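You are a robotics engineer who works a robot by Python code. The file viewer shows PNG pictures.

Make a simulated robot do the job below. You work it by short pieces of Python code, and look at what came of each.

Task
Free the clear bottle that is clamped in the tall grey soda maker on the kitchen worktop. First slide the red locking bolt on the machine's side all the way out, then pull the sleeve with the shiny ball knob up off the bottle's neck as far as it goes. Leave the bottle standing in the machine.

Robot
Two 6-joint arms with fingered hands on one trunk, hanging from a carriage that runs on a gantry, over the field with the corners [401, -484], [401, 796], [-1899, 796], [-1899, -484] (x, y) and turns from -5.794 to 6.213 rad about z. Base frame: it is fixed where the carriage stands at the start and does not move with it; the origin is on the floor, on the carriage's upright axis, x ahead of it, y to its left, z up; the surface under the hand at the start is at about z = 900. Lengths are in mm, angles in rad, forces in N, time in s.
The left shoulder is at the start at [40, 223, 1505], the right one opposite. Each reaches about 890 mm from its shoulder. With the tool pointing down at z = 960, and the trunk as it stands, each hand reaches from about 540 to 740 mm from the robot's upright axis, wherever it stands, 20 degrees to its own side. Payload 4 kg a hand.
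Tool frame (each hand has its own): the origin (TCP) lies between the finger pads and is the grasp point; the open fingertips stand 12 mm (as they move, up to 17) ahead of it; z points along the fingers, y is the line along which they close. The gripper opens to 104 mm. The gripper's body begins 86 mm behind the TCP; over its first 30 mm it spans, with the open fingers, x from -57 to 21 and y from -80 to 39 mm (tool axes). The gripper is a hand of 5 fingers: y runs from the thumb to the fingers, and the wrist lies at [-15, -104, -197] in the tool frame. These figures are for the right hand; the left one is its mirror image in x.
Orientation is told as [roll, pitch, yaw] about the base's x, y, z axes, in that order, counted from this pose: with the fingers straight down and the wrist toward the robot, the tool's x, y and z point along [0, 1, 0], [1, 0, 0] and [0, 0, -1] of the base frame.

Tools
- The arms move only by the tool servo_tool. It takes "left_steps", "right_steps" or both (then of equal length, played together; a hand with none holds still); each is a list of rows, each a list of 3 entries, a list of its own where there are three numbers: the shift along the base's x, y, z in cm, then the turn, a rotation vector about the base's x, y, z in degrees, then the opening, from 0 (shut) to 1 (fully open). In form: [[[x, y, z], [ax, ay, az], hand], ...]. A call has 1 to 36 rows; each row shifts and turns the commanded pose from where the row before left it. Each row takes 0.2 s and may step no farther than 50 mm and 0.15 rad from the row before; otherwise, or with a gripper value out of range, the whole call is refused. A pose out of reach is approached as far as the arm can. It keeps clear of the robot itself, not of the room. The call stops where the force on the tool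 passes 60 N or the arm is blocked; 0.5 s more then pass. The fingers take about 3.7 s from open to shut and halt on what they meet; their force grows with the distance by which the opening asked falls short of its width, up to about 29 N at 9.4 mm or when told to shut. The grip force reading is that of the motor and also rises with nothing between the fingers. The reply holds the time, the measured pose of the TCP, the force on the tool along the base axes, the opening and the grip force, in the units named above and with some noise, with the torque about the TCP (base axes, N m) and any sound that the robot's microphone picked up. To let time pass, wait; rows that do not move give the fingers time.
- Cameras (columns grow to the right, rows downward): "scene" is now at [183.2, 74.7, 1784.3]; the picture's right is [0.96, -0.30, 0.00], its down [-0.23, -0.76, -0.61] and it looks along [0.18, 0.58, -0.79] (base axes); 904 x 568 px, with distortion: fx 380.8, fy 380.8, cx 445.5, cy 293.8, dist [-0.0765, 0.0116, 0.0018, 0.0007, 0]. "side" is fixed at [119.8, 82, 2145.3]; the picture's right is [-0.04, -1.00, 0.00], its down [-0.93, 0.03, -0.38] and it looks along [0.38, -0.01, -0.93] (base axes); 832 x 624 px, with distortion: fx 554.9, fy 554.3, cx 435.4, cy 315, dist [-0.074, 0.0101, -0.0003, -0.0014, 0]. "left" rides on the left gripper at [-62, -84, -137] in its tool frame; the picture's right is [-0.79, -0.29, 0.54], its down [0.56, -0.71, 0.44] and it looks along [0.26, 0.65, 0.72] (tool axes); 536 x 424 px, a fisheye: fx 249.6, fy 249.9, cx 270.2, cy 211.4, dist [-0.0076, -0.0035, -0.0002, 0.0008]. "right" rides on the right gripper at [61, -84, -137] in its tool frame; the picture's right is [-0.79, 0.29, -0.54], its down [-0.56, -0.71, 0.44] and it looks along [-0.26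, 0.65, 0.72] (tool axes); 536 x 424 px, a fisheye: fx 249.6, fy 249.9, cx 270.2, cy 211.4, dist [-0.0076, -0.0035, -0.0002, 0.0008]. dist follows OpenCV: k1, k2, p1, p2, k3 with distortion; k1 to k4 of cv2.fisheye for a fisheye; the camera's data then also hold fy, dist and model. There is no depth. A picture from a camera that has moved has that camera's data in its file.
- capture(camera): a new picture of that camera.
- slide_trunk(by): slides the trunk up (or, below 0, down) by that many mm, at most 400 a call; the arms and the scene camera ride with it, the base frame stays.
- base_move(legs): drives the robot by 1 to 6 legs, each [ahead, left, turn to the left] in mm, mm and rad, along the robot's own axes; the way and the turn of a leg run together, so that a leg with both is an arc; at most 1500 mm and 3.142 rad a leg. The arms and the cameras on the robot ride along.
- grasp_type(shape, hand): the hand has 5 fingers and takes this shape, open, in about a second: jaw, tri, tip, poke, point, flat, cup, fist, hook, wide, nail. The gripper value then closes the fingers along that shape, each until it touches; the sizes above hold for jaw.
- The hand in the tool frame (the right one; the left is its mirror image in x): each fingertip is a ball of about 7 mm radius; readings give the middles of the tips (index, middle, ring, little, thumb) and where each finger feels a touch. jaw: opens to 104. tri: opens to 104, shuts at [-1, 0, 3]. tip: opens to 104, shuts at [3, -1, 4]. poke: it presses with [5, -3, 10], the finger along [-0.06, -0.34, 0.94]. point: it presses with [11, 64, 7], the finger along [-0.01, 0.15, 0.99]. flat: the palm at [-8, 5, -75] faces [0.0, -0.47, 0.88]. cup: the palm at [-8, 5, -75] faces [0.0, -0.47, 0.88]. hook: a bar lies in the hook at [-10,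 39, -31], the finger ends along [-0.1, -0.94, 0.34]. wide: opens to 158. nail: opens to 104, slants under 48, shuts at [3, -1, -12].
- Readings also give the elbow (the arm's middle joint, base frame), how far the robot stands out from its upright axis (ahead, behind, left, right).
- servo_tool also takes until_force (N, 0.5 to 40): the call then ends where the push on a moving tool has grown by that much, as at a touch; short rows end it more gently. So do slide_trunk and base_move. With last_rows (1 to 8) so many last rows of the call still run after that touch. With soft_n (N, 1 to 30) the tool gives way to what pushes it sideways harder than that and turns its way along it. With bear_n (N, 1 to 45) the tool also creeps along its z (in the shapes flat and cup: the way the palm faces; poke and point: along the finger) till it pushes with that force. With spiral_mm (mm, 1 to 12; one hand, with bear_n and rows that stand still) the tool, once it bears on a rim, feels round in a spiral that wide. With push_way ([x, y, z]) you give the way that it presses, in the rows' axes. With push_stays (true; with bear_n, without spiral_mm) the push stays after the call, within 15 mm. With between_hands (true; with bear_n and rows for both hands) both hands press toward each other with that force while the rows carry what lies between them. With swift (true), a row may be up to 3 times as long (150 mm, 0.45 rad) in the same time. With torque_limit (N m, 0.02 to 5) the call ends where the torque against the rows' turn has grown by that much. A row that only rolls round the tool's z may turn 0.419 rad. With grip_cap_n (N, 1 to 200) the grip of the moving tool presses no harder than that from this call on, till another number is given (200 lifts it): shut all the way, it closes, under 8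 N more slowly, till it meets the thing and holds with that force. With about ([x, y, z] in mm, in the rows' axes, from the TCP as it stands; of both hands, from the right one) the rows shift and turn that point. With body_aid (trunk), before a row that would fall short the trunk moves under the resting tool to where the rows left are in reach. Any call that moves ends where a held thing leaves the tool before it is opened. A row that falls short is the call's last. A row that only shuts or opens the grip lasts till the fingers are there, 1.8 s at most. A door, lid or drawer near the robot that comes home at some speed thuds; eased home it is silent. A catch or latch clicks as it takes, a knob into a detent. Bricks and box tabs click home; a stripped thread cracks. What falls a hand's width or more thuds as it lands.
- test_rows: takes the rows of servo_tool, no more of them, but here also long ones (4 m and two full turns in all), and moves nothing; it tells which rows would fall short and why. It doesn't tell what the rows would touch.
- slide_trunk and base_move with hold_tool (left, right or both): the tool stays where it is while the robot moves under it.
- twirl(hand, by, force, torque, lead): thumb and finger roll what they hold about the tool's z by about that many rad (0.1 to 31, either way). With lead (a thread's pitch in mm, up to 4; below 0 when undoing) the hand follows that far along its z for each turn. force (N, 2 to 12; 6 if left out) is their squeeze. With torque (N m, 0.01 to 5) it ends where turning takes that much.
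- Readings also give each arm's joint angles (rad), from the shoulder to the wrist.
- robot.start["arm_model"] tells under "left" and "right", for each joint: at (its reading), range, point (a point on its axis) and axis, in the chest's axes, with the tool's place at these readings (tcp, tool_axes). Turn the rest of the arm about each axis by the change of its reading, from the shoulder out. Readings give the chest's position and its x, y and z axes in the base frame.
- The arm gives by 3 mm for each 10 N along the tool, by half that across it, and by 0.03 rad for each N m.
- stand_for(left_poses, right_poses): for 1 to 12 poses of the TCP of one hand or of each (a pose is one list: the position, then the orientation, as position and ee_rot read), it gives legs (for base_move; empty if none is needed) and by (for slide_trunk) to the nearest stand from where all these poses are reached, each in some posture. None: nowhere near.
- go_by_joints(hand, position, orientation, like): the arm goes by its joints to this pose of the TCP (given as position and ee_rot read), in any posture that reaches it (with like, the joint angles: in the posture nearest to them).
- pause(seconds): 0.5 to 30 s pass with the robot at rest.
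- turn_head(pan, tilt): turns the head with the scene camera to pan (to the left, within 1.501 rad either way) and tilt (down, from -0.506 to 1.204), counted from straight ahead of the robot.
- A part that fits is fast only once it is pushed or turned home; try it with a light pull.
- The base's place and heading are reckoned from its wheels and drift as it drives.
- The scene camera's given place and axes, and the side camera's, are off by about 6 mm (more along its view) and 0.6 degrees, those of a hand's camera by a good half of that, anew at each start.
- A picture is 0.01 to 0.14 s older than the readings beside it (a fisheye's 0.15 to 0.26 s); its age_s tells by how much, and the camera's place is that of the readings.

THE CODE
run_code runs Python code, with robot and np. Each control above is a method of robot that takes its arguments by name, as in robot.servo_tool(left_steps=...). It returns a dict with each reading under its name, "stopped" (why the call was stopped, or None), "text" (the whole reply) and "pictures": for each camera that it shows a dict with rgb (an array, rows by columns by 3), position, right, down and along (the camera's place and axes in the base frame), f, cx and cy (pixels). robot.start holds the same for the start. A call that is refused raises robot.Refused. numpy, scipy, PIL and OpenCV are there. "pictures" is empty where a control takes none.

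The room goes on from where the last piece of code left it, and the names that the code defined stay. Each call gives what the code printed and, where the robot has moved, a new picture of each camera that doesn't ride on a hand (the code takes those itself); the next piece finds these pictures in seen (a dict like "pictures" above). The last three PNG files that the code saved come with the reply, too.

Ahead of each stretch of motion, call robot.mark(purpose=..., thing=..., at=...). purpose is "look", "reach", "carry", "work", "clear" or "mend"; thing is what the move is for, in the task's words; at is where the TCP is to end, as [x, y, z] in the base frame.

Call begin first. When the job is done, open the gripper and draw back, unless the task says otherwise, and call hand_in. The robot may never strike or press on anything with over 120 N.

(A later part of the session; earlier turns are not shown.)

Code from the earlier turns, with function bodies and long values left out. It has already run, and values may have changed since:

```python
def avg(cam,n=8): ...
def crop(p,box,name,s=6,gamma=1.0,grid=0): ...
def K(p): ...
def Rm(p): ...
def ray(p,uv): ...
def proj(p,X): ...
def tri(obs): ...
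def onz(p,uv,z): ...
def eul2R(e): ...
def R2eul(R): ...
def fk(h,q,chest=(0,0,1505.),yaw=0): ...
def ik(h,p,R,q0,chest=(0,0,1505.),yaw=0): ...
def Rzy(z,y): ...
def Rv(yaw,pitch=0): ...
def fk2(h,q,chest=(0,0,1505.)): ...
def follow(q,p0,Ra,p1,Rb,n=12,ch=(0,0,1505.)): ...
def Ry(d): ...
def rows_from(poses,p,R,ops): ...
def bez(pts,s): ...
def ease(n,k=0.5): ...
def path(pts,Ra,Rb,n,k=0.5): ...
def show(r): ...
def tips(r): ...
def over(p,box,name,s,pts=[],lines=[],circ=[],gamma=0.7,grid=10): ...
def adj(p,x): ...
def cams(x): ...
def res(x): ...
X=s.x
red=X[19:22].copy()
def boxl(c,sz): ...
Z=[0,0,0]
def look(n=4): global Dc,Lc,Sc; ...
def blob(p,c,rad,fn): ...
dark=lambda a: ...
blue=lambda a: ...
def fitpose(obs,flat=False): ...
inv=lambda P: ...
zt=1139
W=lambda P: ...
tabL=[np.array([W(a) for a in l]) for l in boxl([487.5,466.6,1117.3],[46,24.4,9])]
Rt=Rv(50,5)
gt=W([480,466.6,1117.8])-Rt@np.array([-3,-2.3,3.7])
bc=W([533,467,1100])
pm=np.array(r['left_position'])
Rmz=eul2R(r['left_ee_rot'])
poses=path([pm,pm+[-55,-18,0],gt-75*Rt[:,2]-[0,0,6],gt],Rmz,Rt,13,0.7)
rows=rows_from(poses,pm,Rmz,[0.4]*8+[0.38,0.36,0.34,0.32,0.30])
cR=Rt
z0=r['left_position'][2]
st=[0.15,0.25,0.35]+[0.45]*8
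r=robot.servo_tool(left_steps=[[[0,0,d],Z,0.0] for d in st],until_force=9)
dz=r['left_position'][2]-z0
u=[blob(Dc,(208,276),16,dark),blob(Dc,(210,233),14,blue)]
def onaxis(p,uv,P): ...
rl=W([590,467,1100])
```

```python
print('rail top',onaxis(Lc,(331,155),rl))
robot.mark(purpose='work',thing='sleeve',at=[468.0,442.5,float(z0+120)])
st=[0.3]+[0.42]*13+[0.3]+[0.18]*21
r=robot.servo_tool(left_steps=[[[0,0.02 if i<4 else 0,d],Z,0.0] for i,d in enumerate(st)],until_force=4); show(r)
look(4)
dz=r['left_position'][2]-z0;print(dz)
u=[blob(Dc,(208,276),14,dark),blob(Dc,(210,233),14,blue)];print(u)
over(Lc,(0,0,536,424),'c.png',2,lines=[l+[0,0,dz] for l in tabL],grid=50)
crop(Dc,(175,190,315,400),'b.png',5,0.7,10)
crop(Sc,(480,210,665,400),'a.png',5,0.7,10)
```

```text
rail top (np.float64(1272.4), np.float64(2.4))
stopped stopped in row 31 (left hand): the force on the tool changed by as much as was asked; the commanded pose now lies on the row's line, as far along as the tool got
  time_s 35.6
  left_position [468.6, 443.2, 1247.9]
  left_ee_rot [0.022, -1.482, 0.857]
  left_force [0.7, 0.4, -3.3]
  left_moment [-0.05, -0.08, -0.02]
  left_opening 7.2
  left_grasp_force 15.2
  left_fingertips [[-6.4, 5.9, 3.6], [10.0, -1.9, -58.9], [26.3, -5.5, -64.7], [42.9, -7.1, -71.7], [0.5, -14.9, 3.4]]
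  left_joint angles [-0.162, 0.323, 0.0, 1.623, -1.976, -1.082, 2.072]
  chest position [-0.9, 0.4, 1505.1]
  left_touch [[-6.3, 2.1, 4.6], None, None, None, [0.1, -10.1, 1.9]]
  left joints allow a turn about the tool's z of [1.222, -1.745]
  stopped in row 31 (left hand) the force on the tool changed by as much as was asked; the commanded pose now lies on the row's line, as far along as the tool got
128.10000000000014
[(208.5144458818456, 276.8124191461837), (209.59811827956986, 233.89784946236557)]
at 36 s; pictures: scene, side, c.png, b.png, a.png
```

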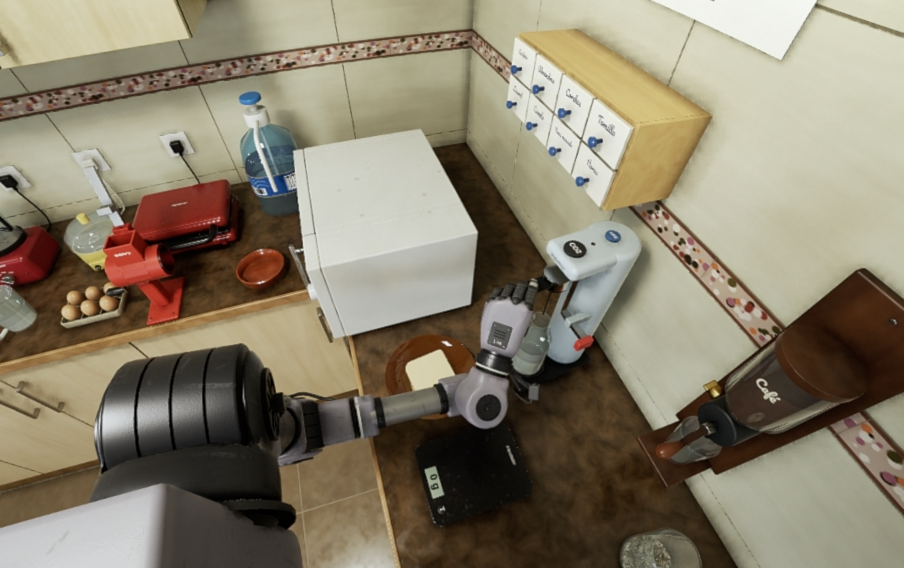

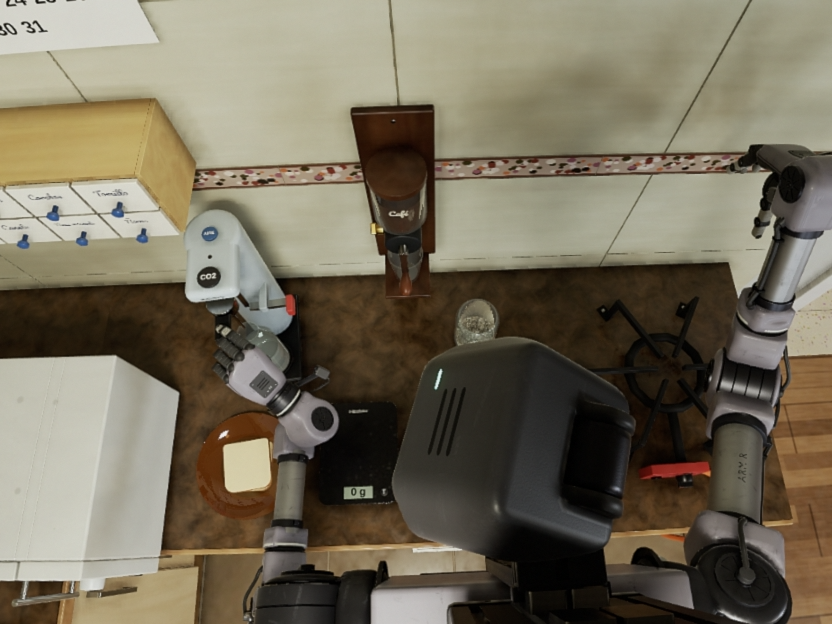

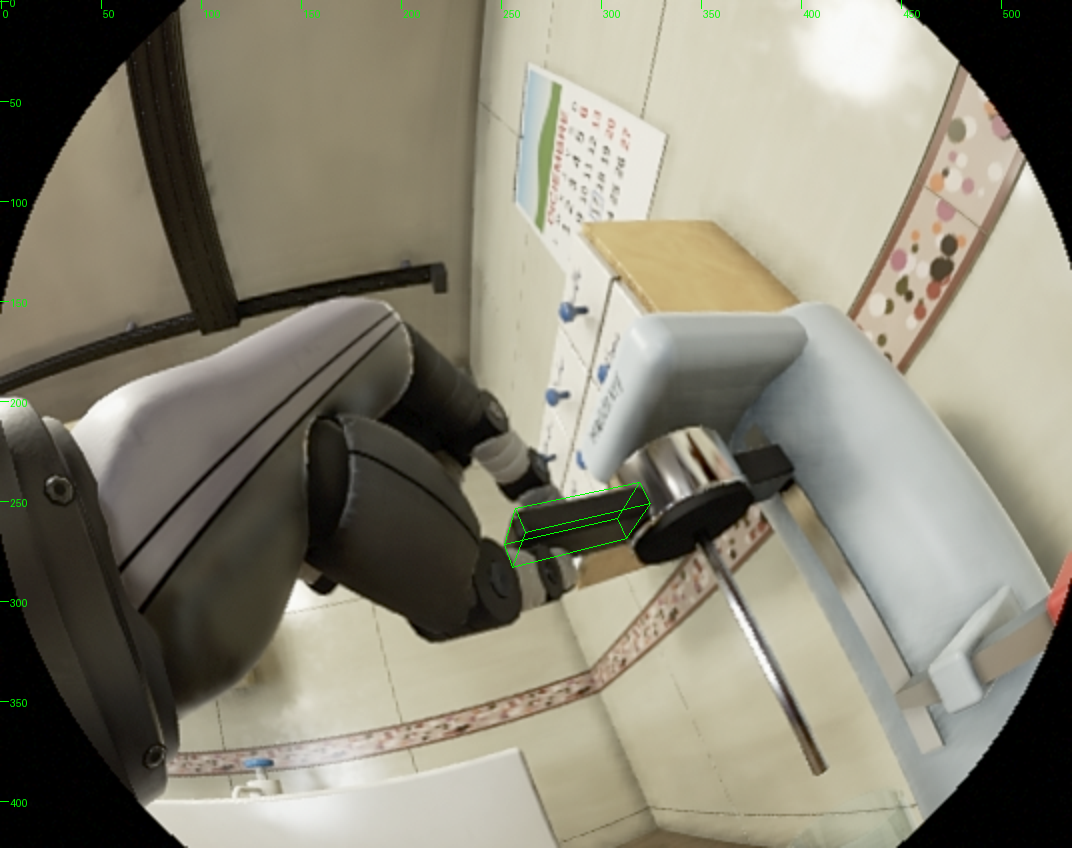

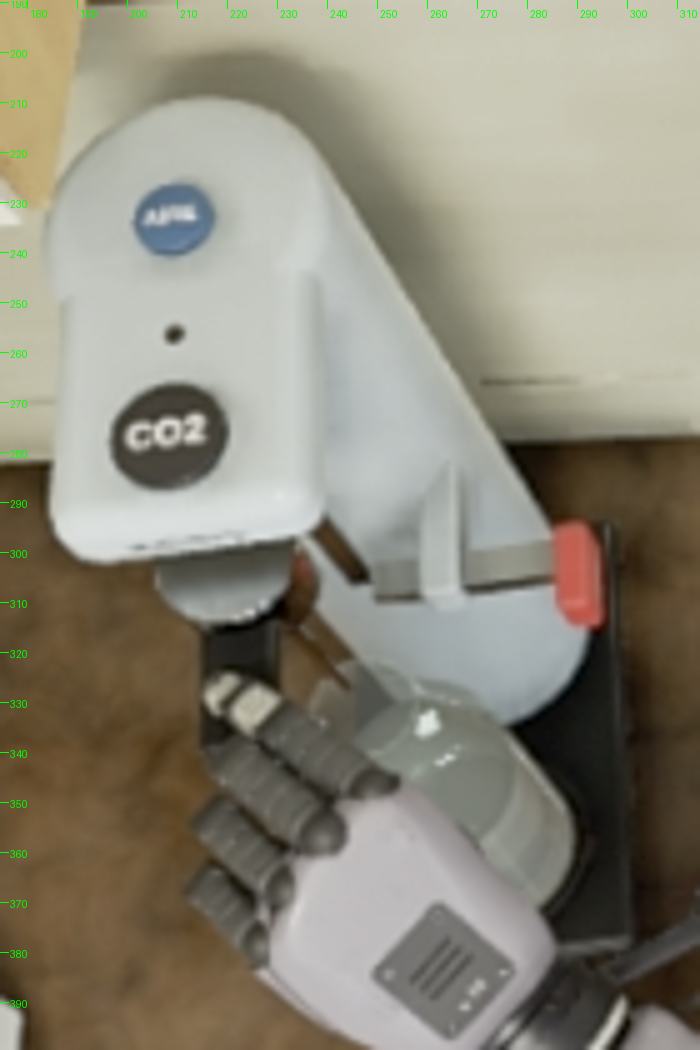

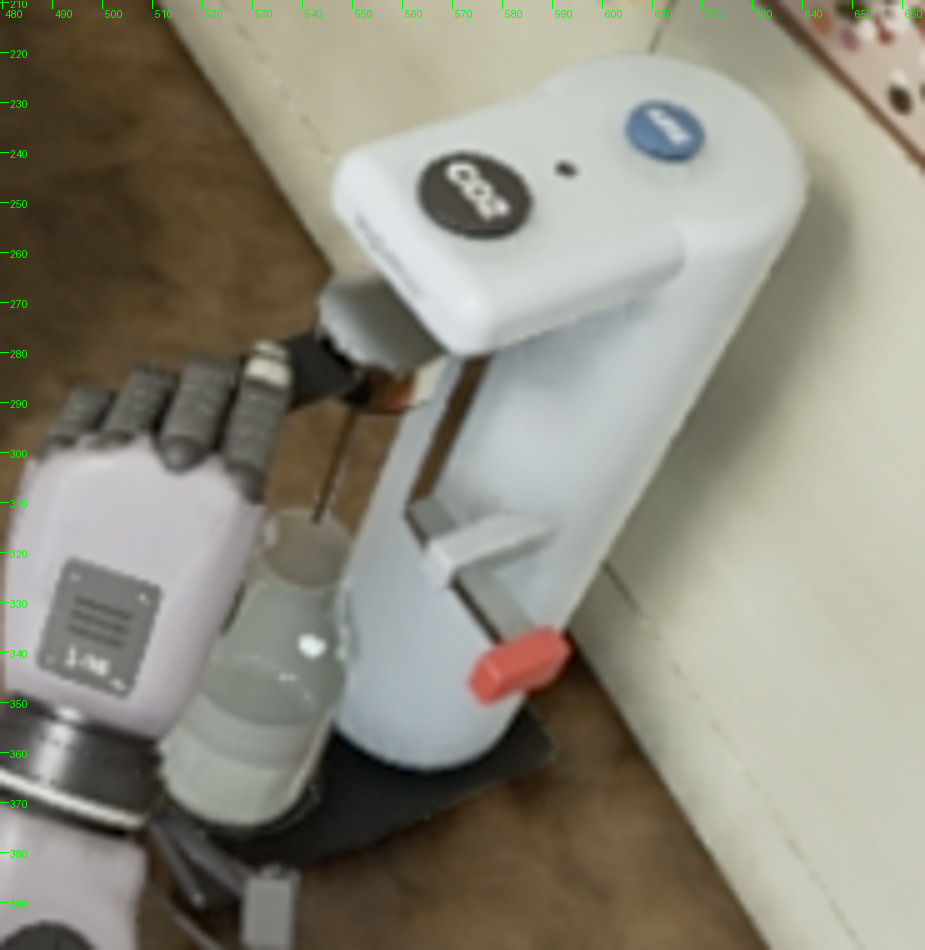

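```python
Lb=Lc
robot.mark(purpose='clear',thing='sleeve',at=[float(v) for v in r['left_position']])
r=robot.servo_tool(left_steps=[[Z,Z,0.35]]); show(r)
look(4)
over(Lb,(230,180,480,410),'a.png',4,lines=[l+[0,0,126] for l in tabL])
over(Lc,(230,180,480,410),'c.png',4,lines=[l+[0,0,126] for l in tabL])
```

```text
stopped None
  time_s 37.4
  left_position [468.3, 442.9, 1247.7]
  left_ee_rot [0.048, -1.485, 0.829]
  left_force [0.3, -0.2, -0.7]
  left_moment [0.0, 0.02, 0.01]
  left_opening 38.4
  left_grasp_force 0.0
  left_fingertips [[-7.9, 25.9, 3.9], [10.0, -3.8, -48.3], [25.3, -6.8, -55.7], [42.2, -8.5, -62.0], [0.7, -25.8, 2.6]]
  left_joint angles [-0.164, 0.323, 0.0, 1.625, -1.976, -1.08, 2.07]
  chest position [-0.8, 0.5, 1505.1]
  left_mean force [0.18, 0.2, -1.12]
  right_mean force [-0.02, 0.13, 0.0]
  left joints allow a turn about the tool's z of [1.222, -1.745]
at 37 s; pictures: scene, side, a.png, c.png
```

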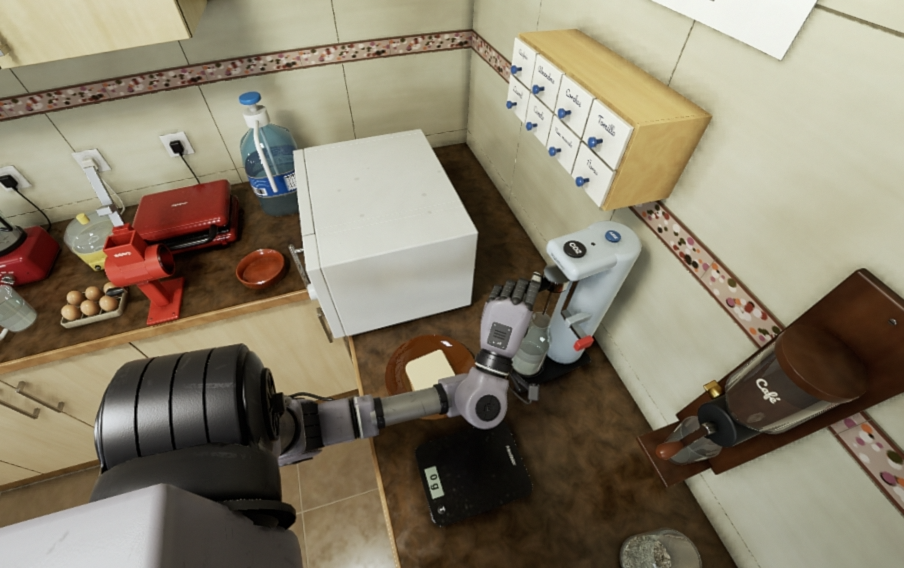

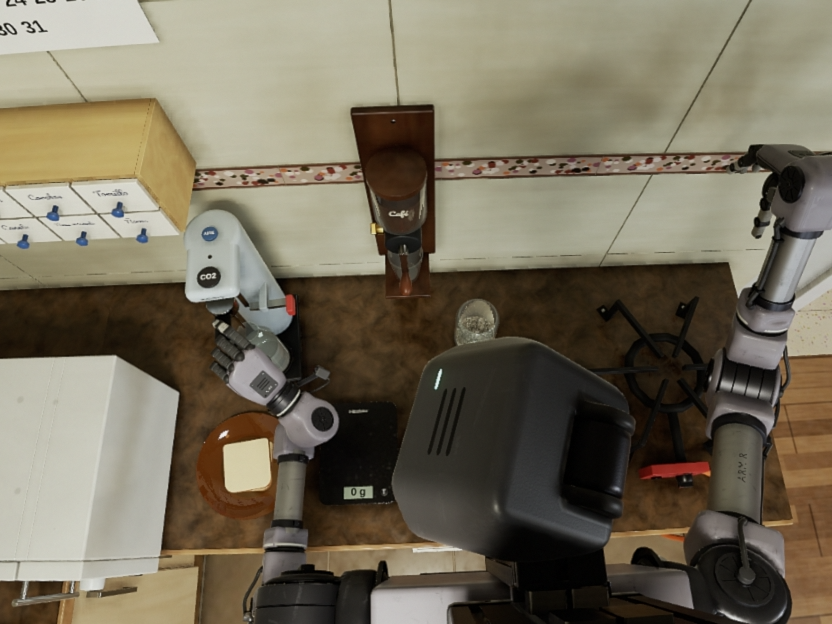

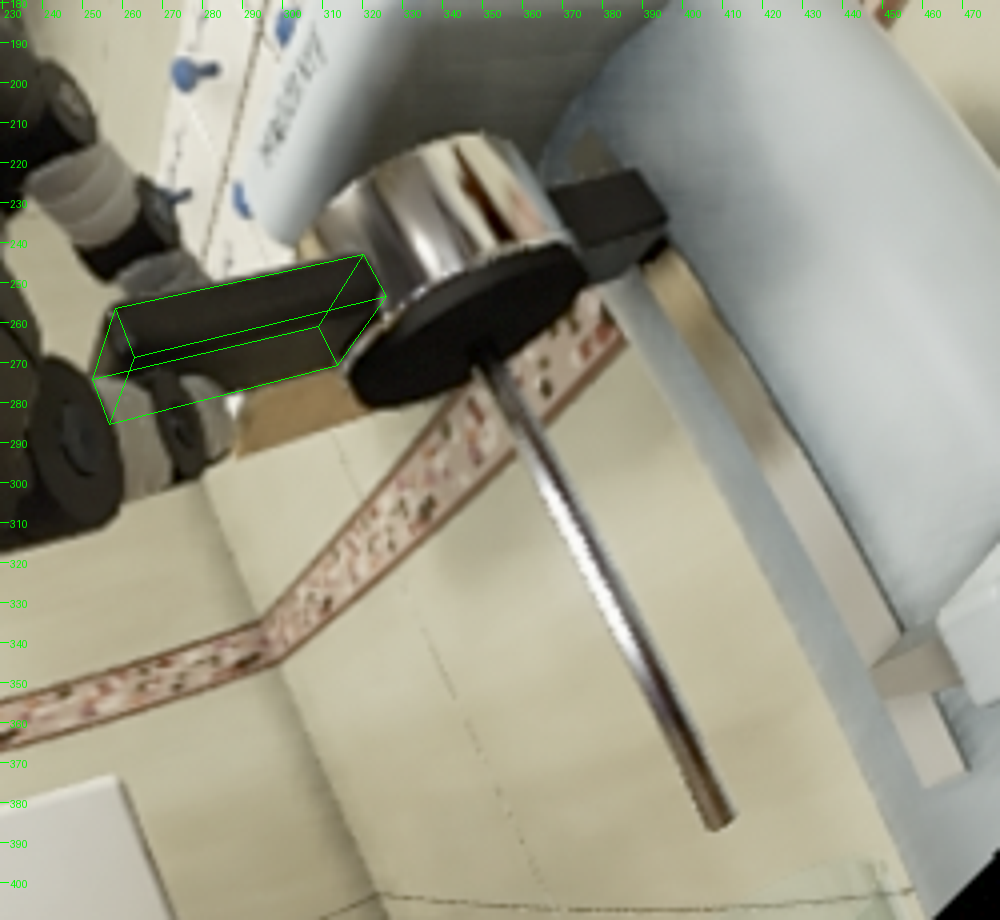

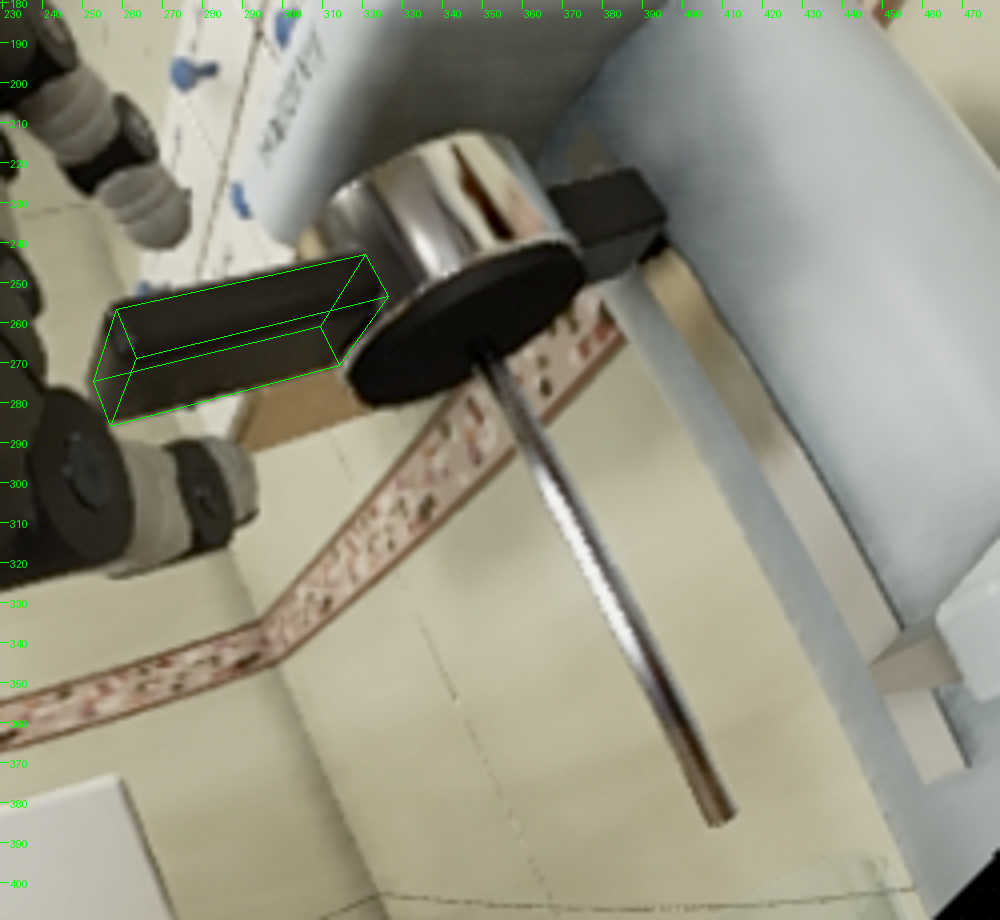

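```python
pm=np.array(r['left_position']);pe=pm+[-110,-75,0]
poses=path([pm,pe],cR,cR,10,0.7)
rows=rows_from(poses,pm,cR,[0.45,0.6,0.8]+[1.0]*7)
robot.mark(purpose='clear',thing='sleeve',at=[float(v) for v in pe])
r=robot.servo_tool(left_steps=rows); show(r)
look(6)
redL=[np.array([W(a) for a in l]) for l in boxl(red+[0,-35.5,0],X[22:25])]
ov=[l+[0,0,126] for l in tabL]+redL
over(Lc,(230,150,500,424),'c.png',4,lines=ov)
over(Dc,(175,190,315,400),'b.png',5,lines=ov)
over(Sc,(480,210,665,400),'a.png',5,lines=ov)
print('bar end',inv(onz(Dc,(248.8,309),zt)))
```

```text
stopped None
  time_s 39.9
  left_position [358.3, 370.2, 1249.9]
  left_ee_rot [0.048, -1.485, 0.829]
  left_force [-0.5, -0.5, -0.1]
  left_moment [0.01, -0.02, 0.0]
  left_opening 101.8
  left_grasp_force 0.0
  left_fingertips [[-10.2, 53.2, 5.3], [9.5, -4.1, -46.7], [26.2, -6.8, -54.8], [42.2, -8.5, -62.0], [0.7, -59.5, 2.3]]
  left_joint angles [-0.483, 0.147, 0.0, 1.915, -2.161, -1.124, 2.07]
  chest position [-0.7, 0.5, 1505.1]
  left joints allow a turn about the tool's z of [1.396, -1.047]
bar end [ 565.8   452.63 1139.02]
at 40 s; pictures: scene, side, c.png, b.png, a.png
```

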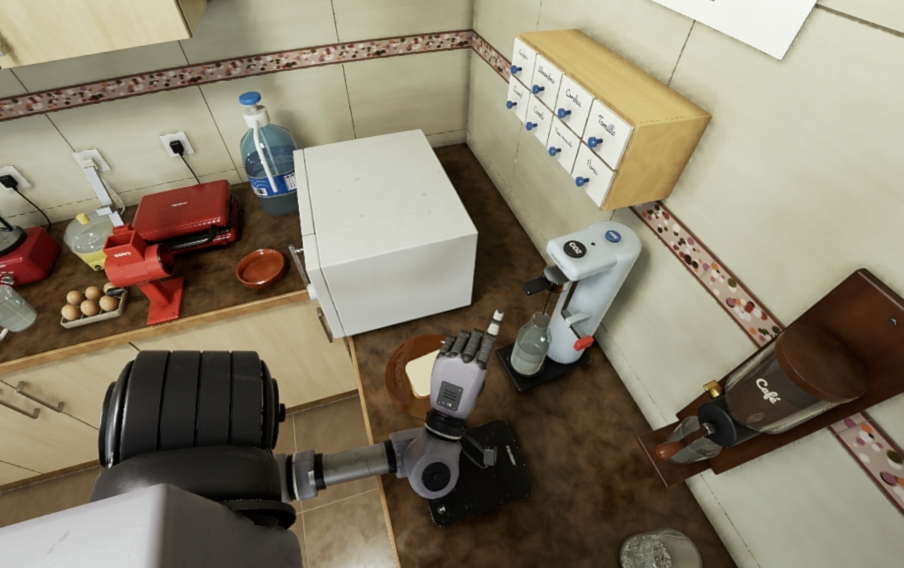

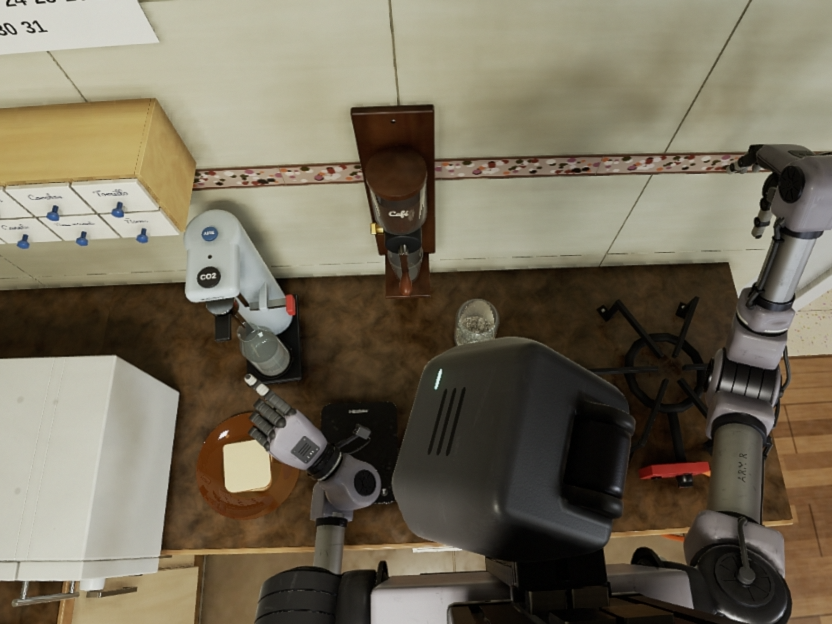

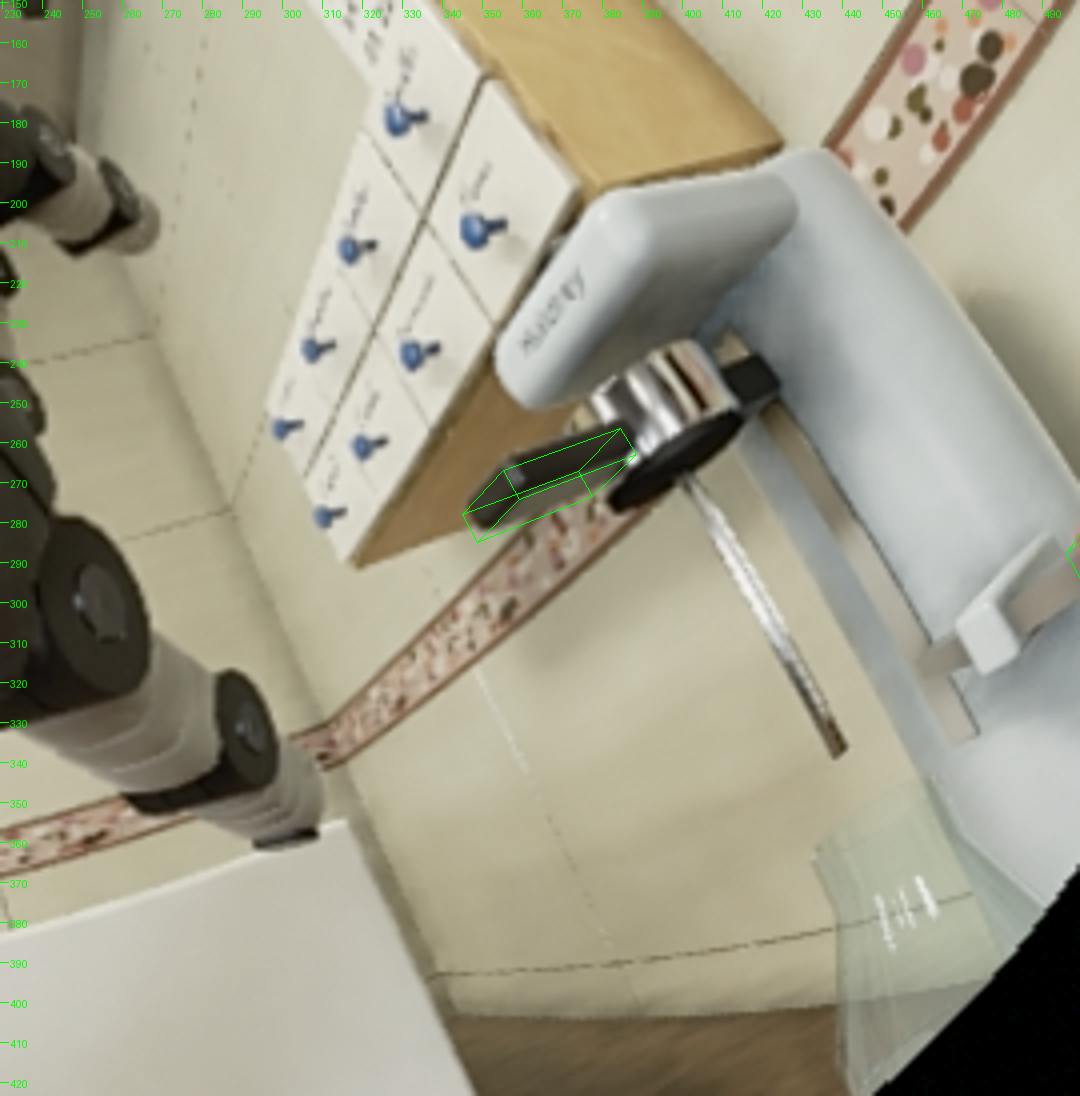

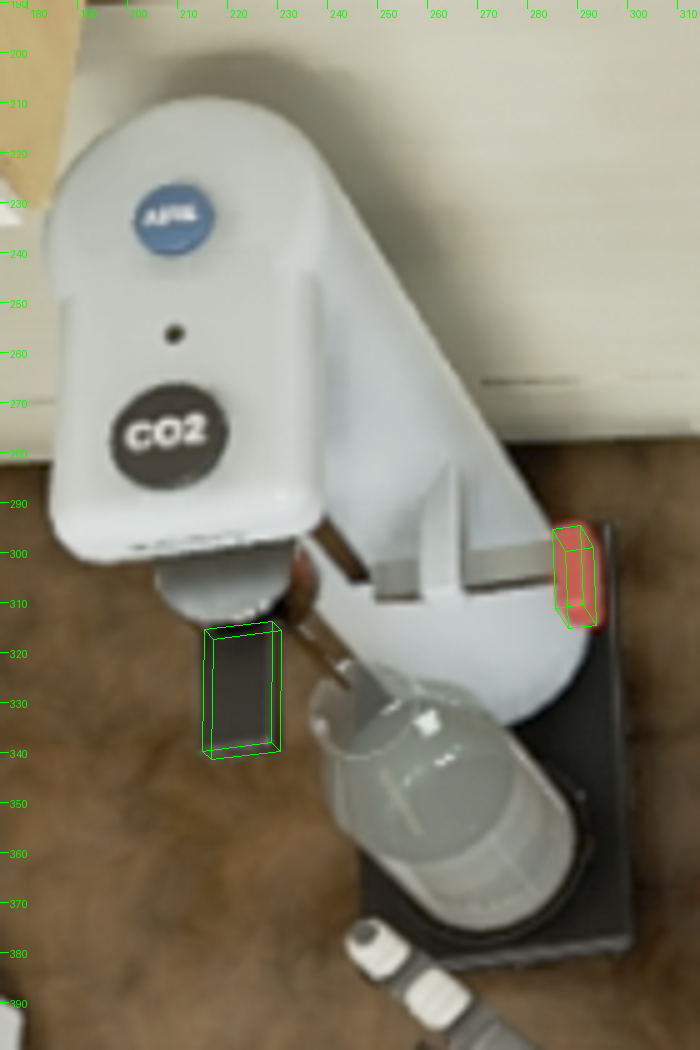

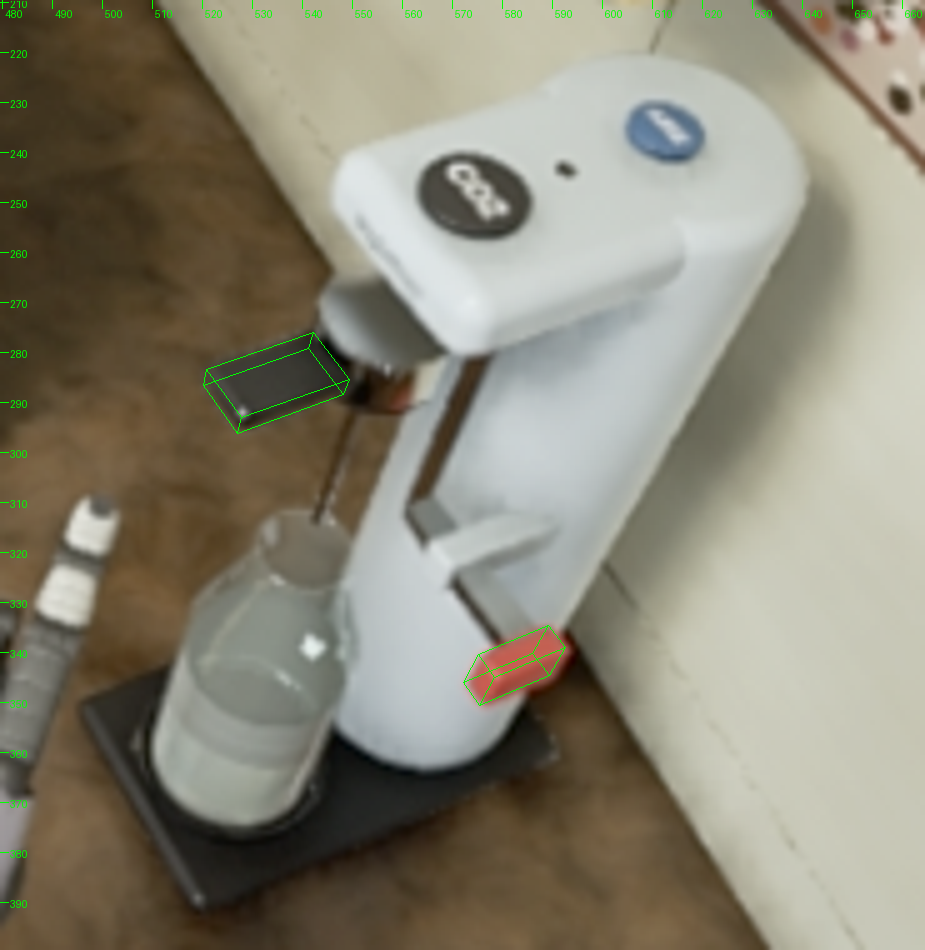

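Request:
hand_in()

```text
Handed in.
```

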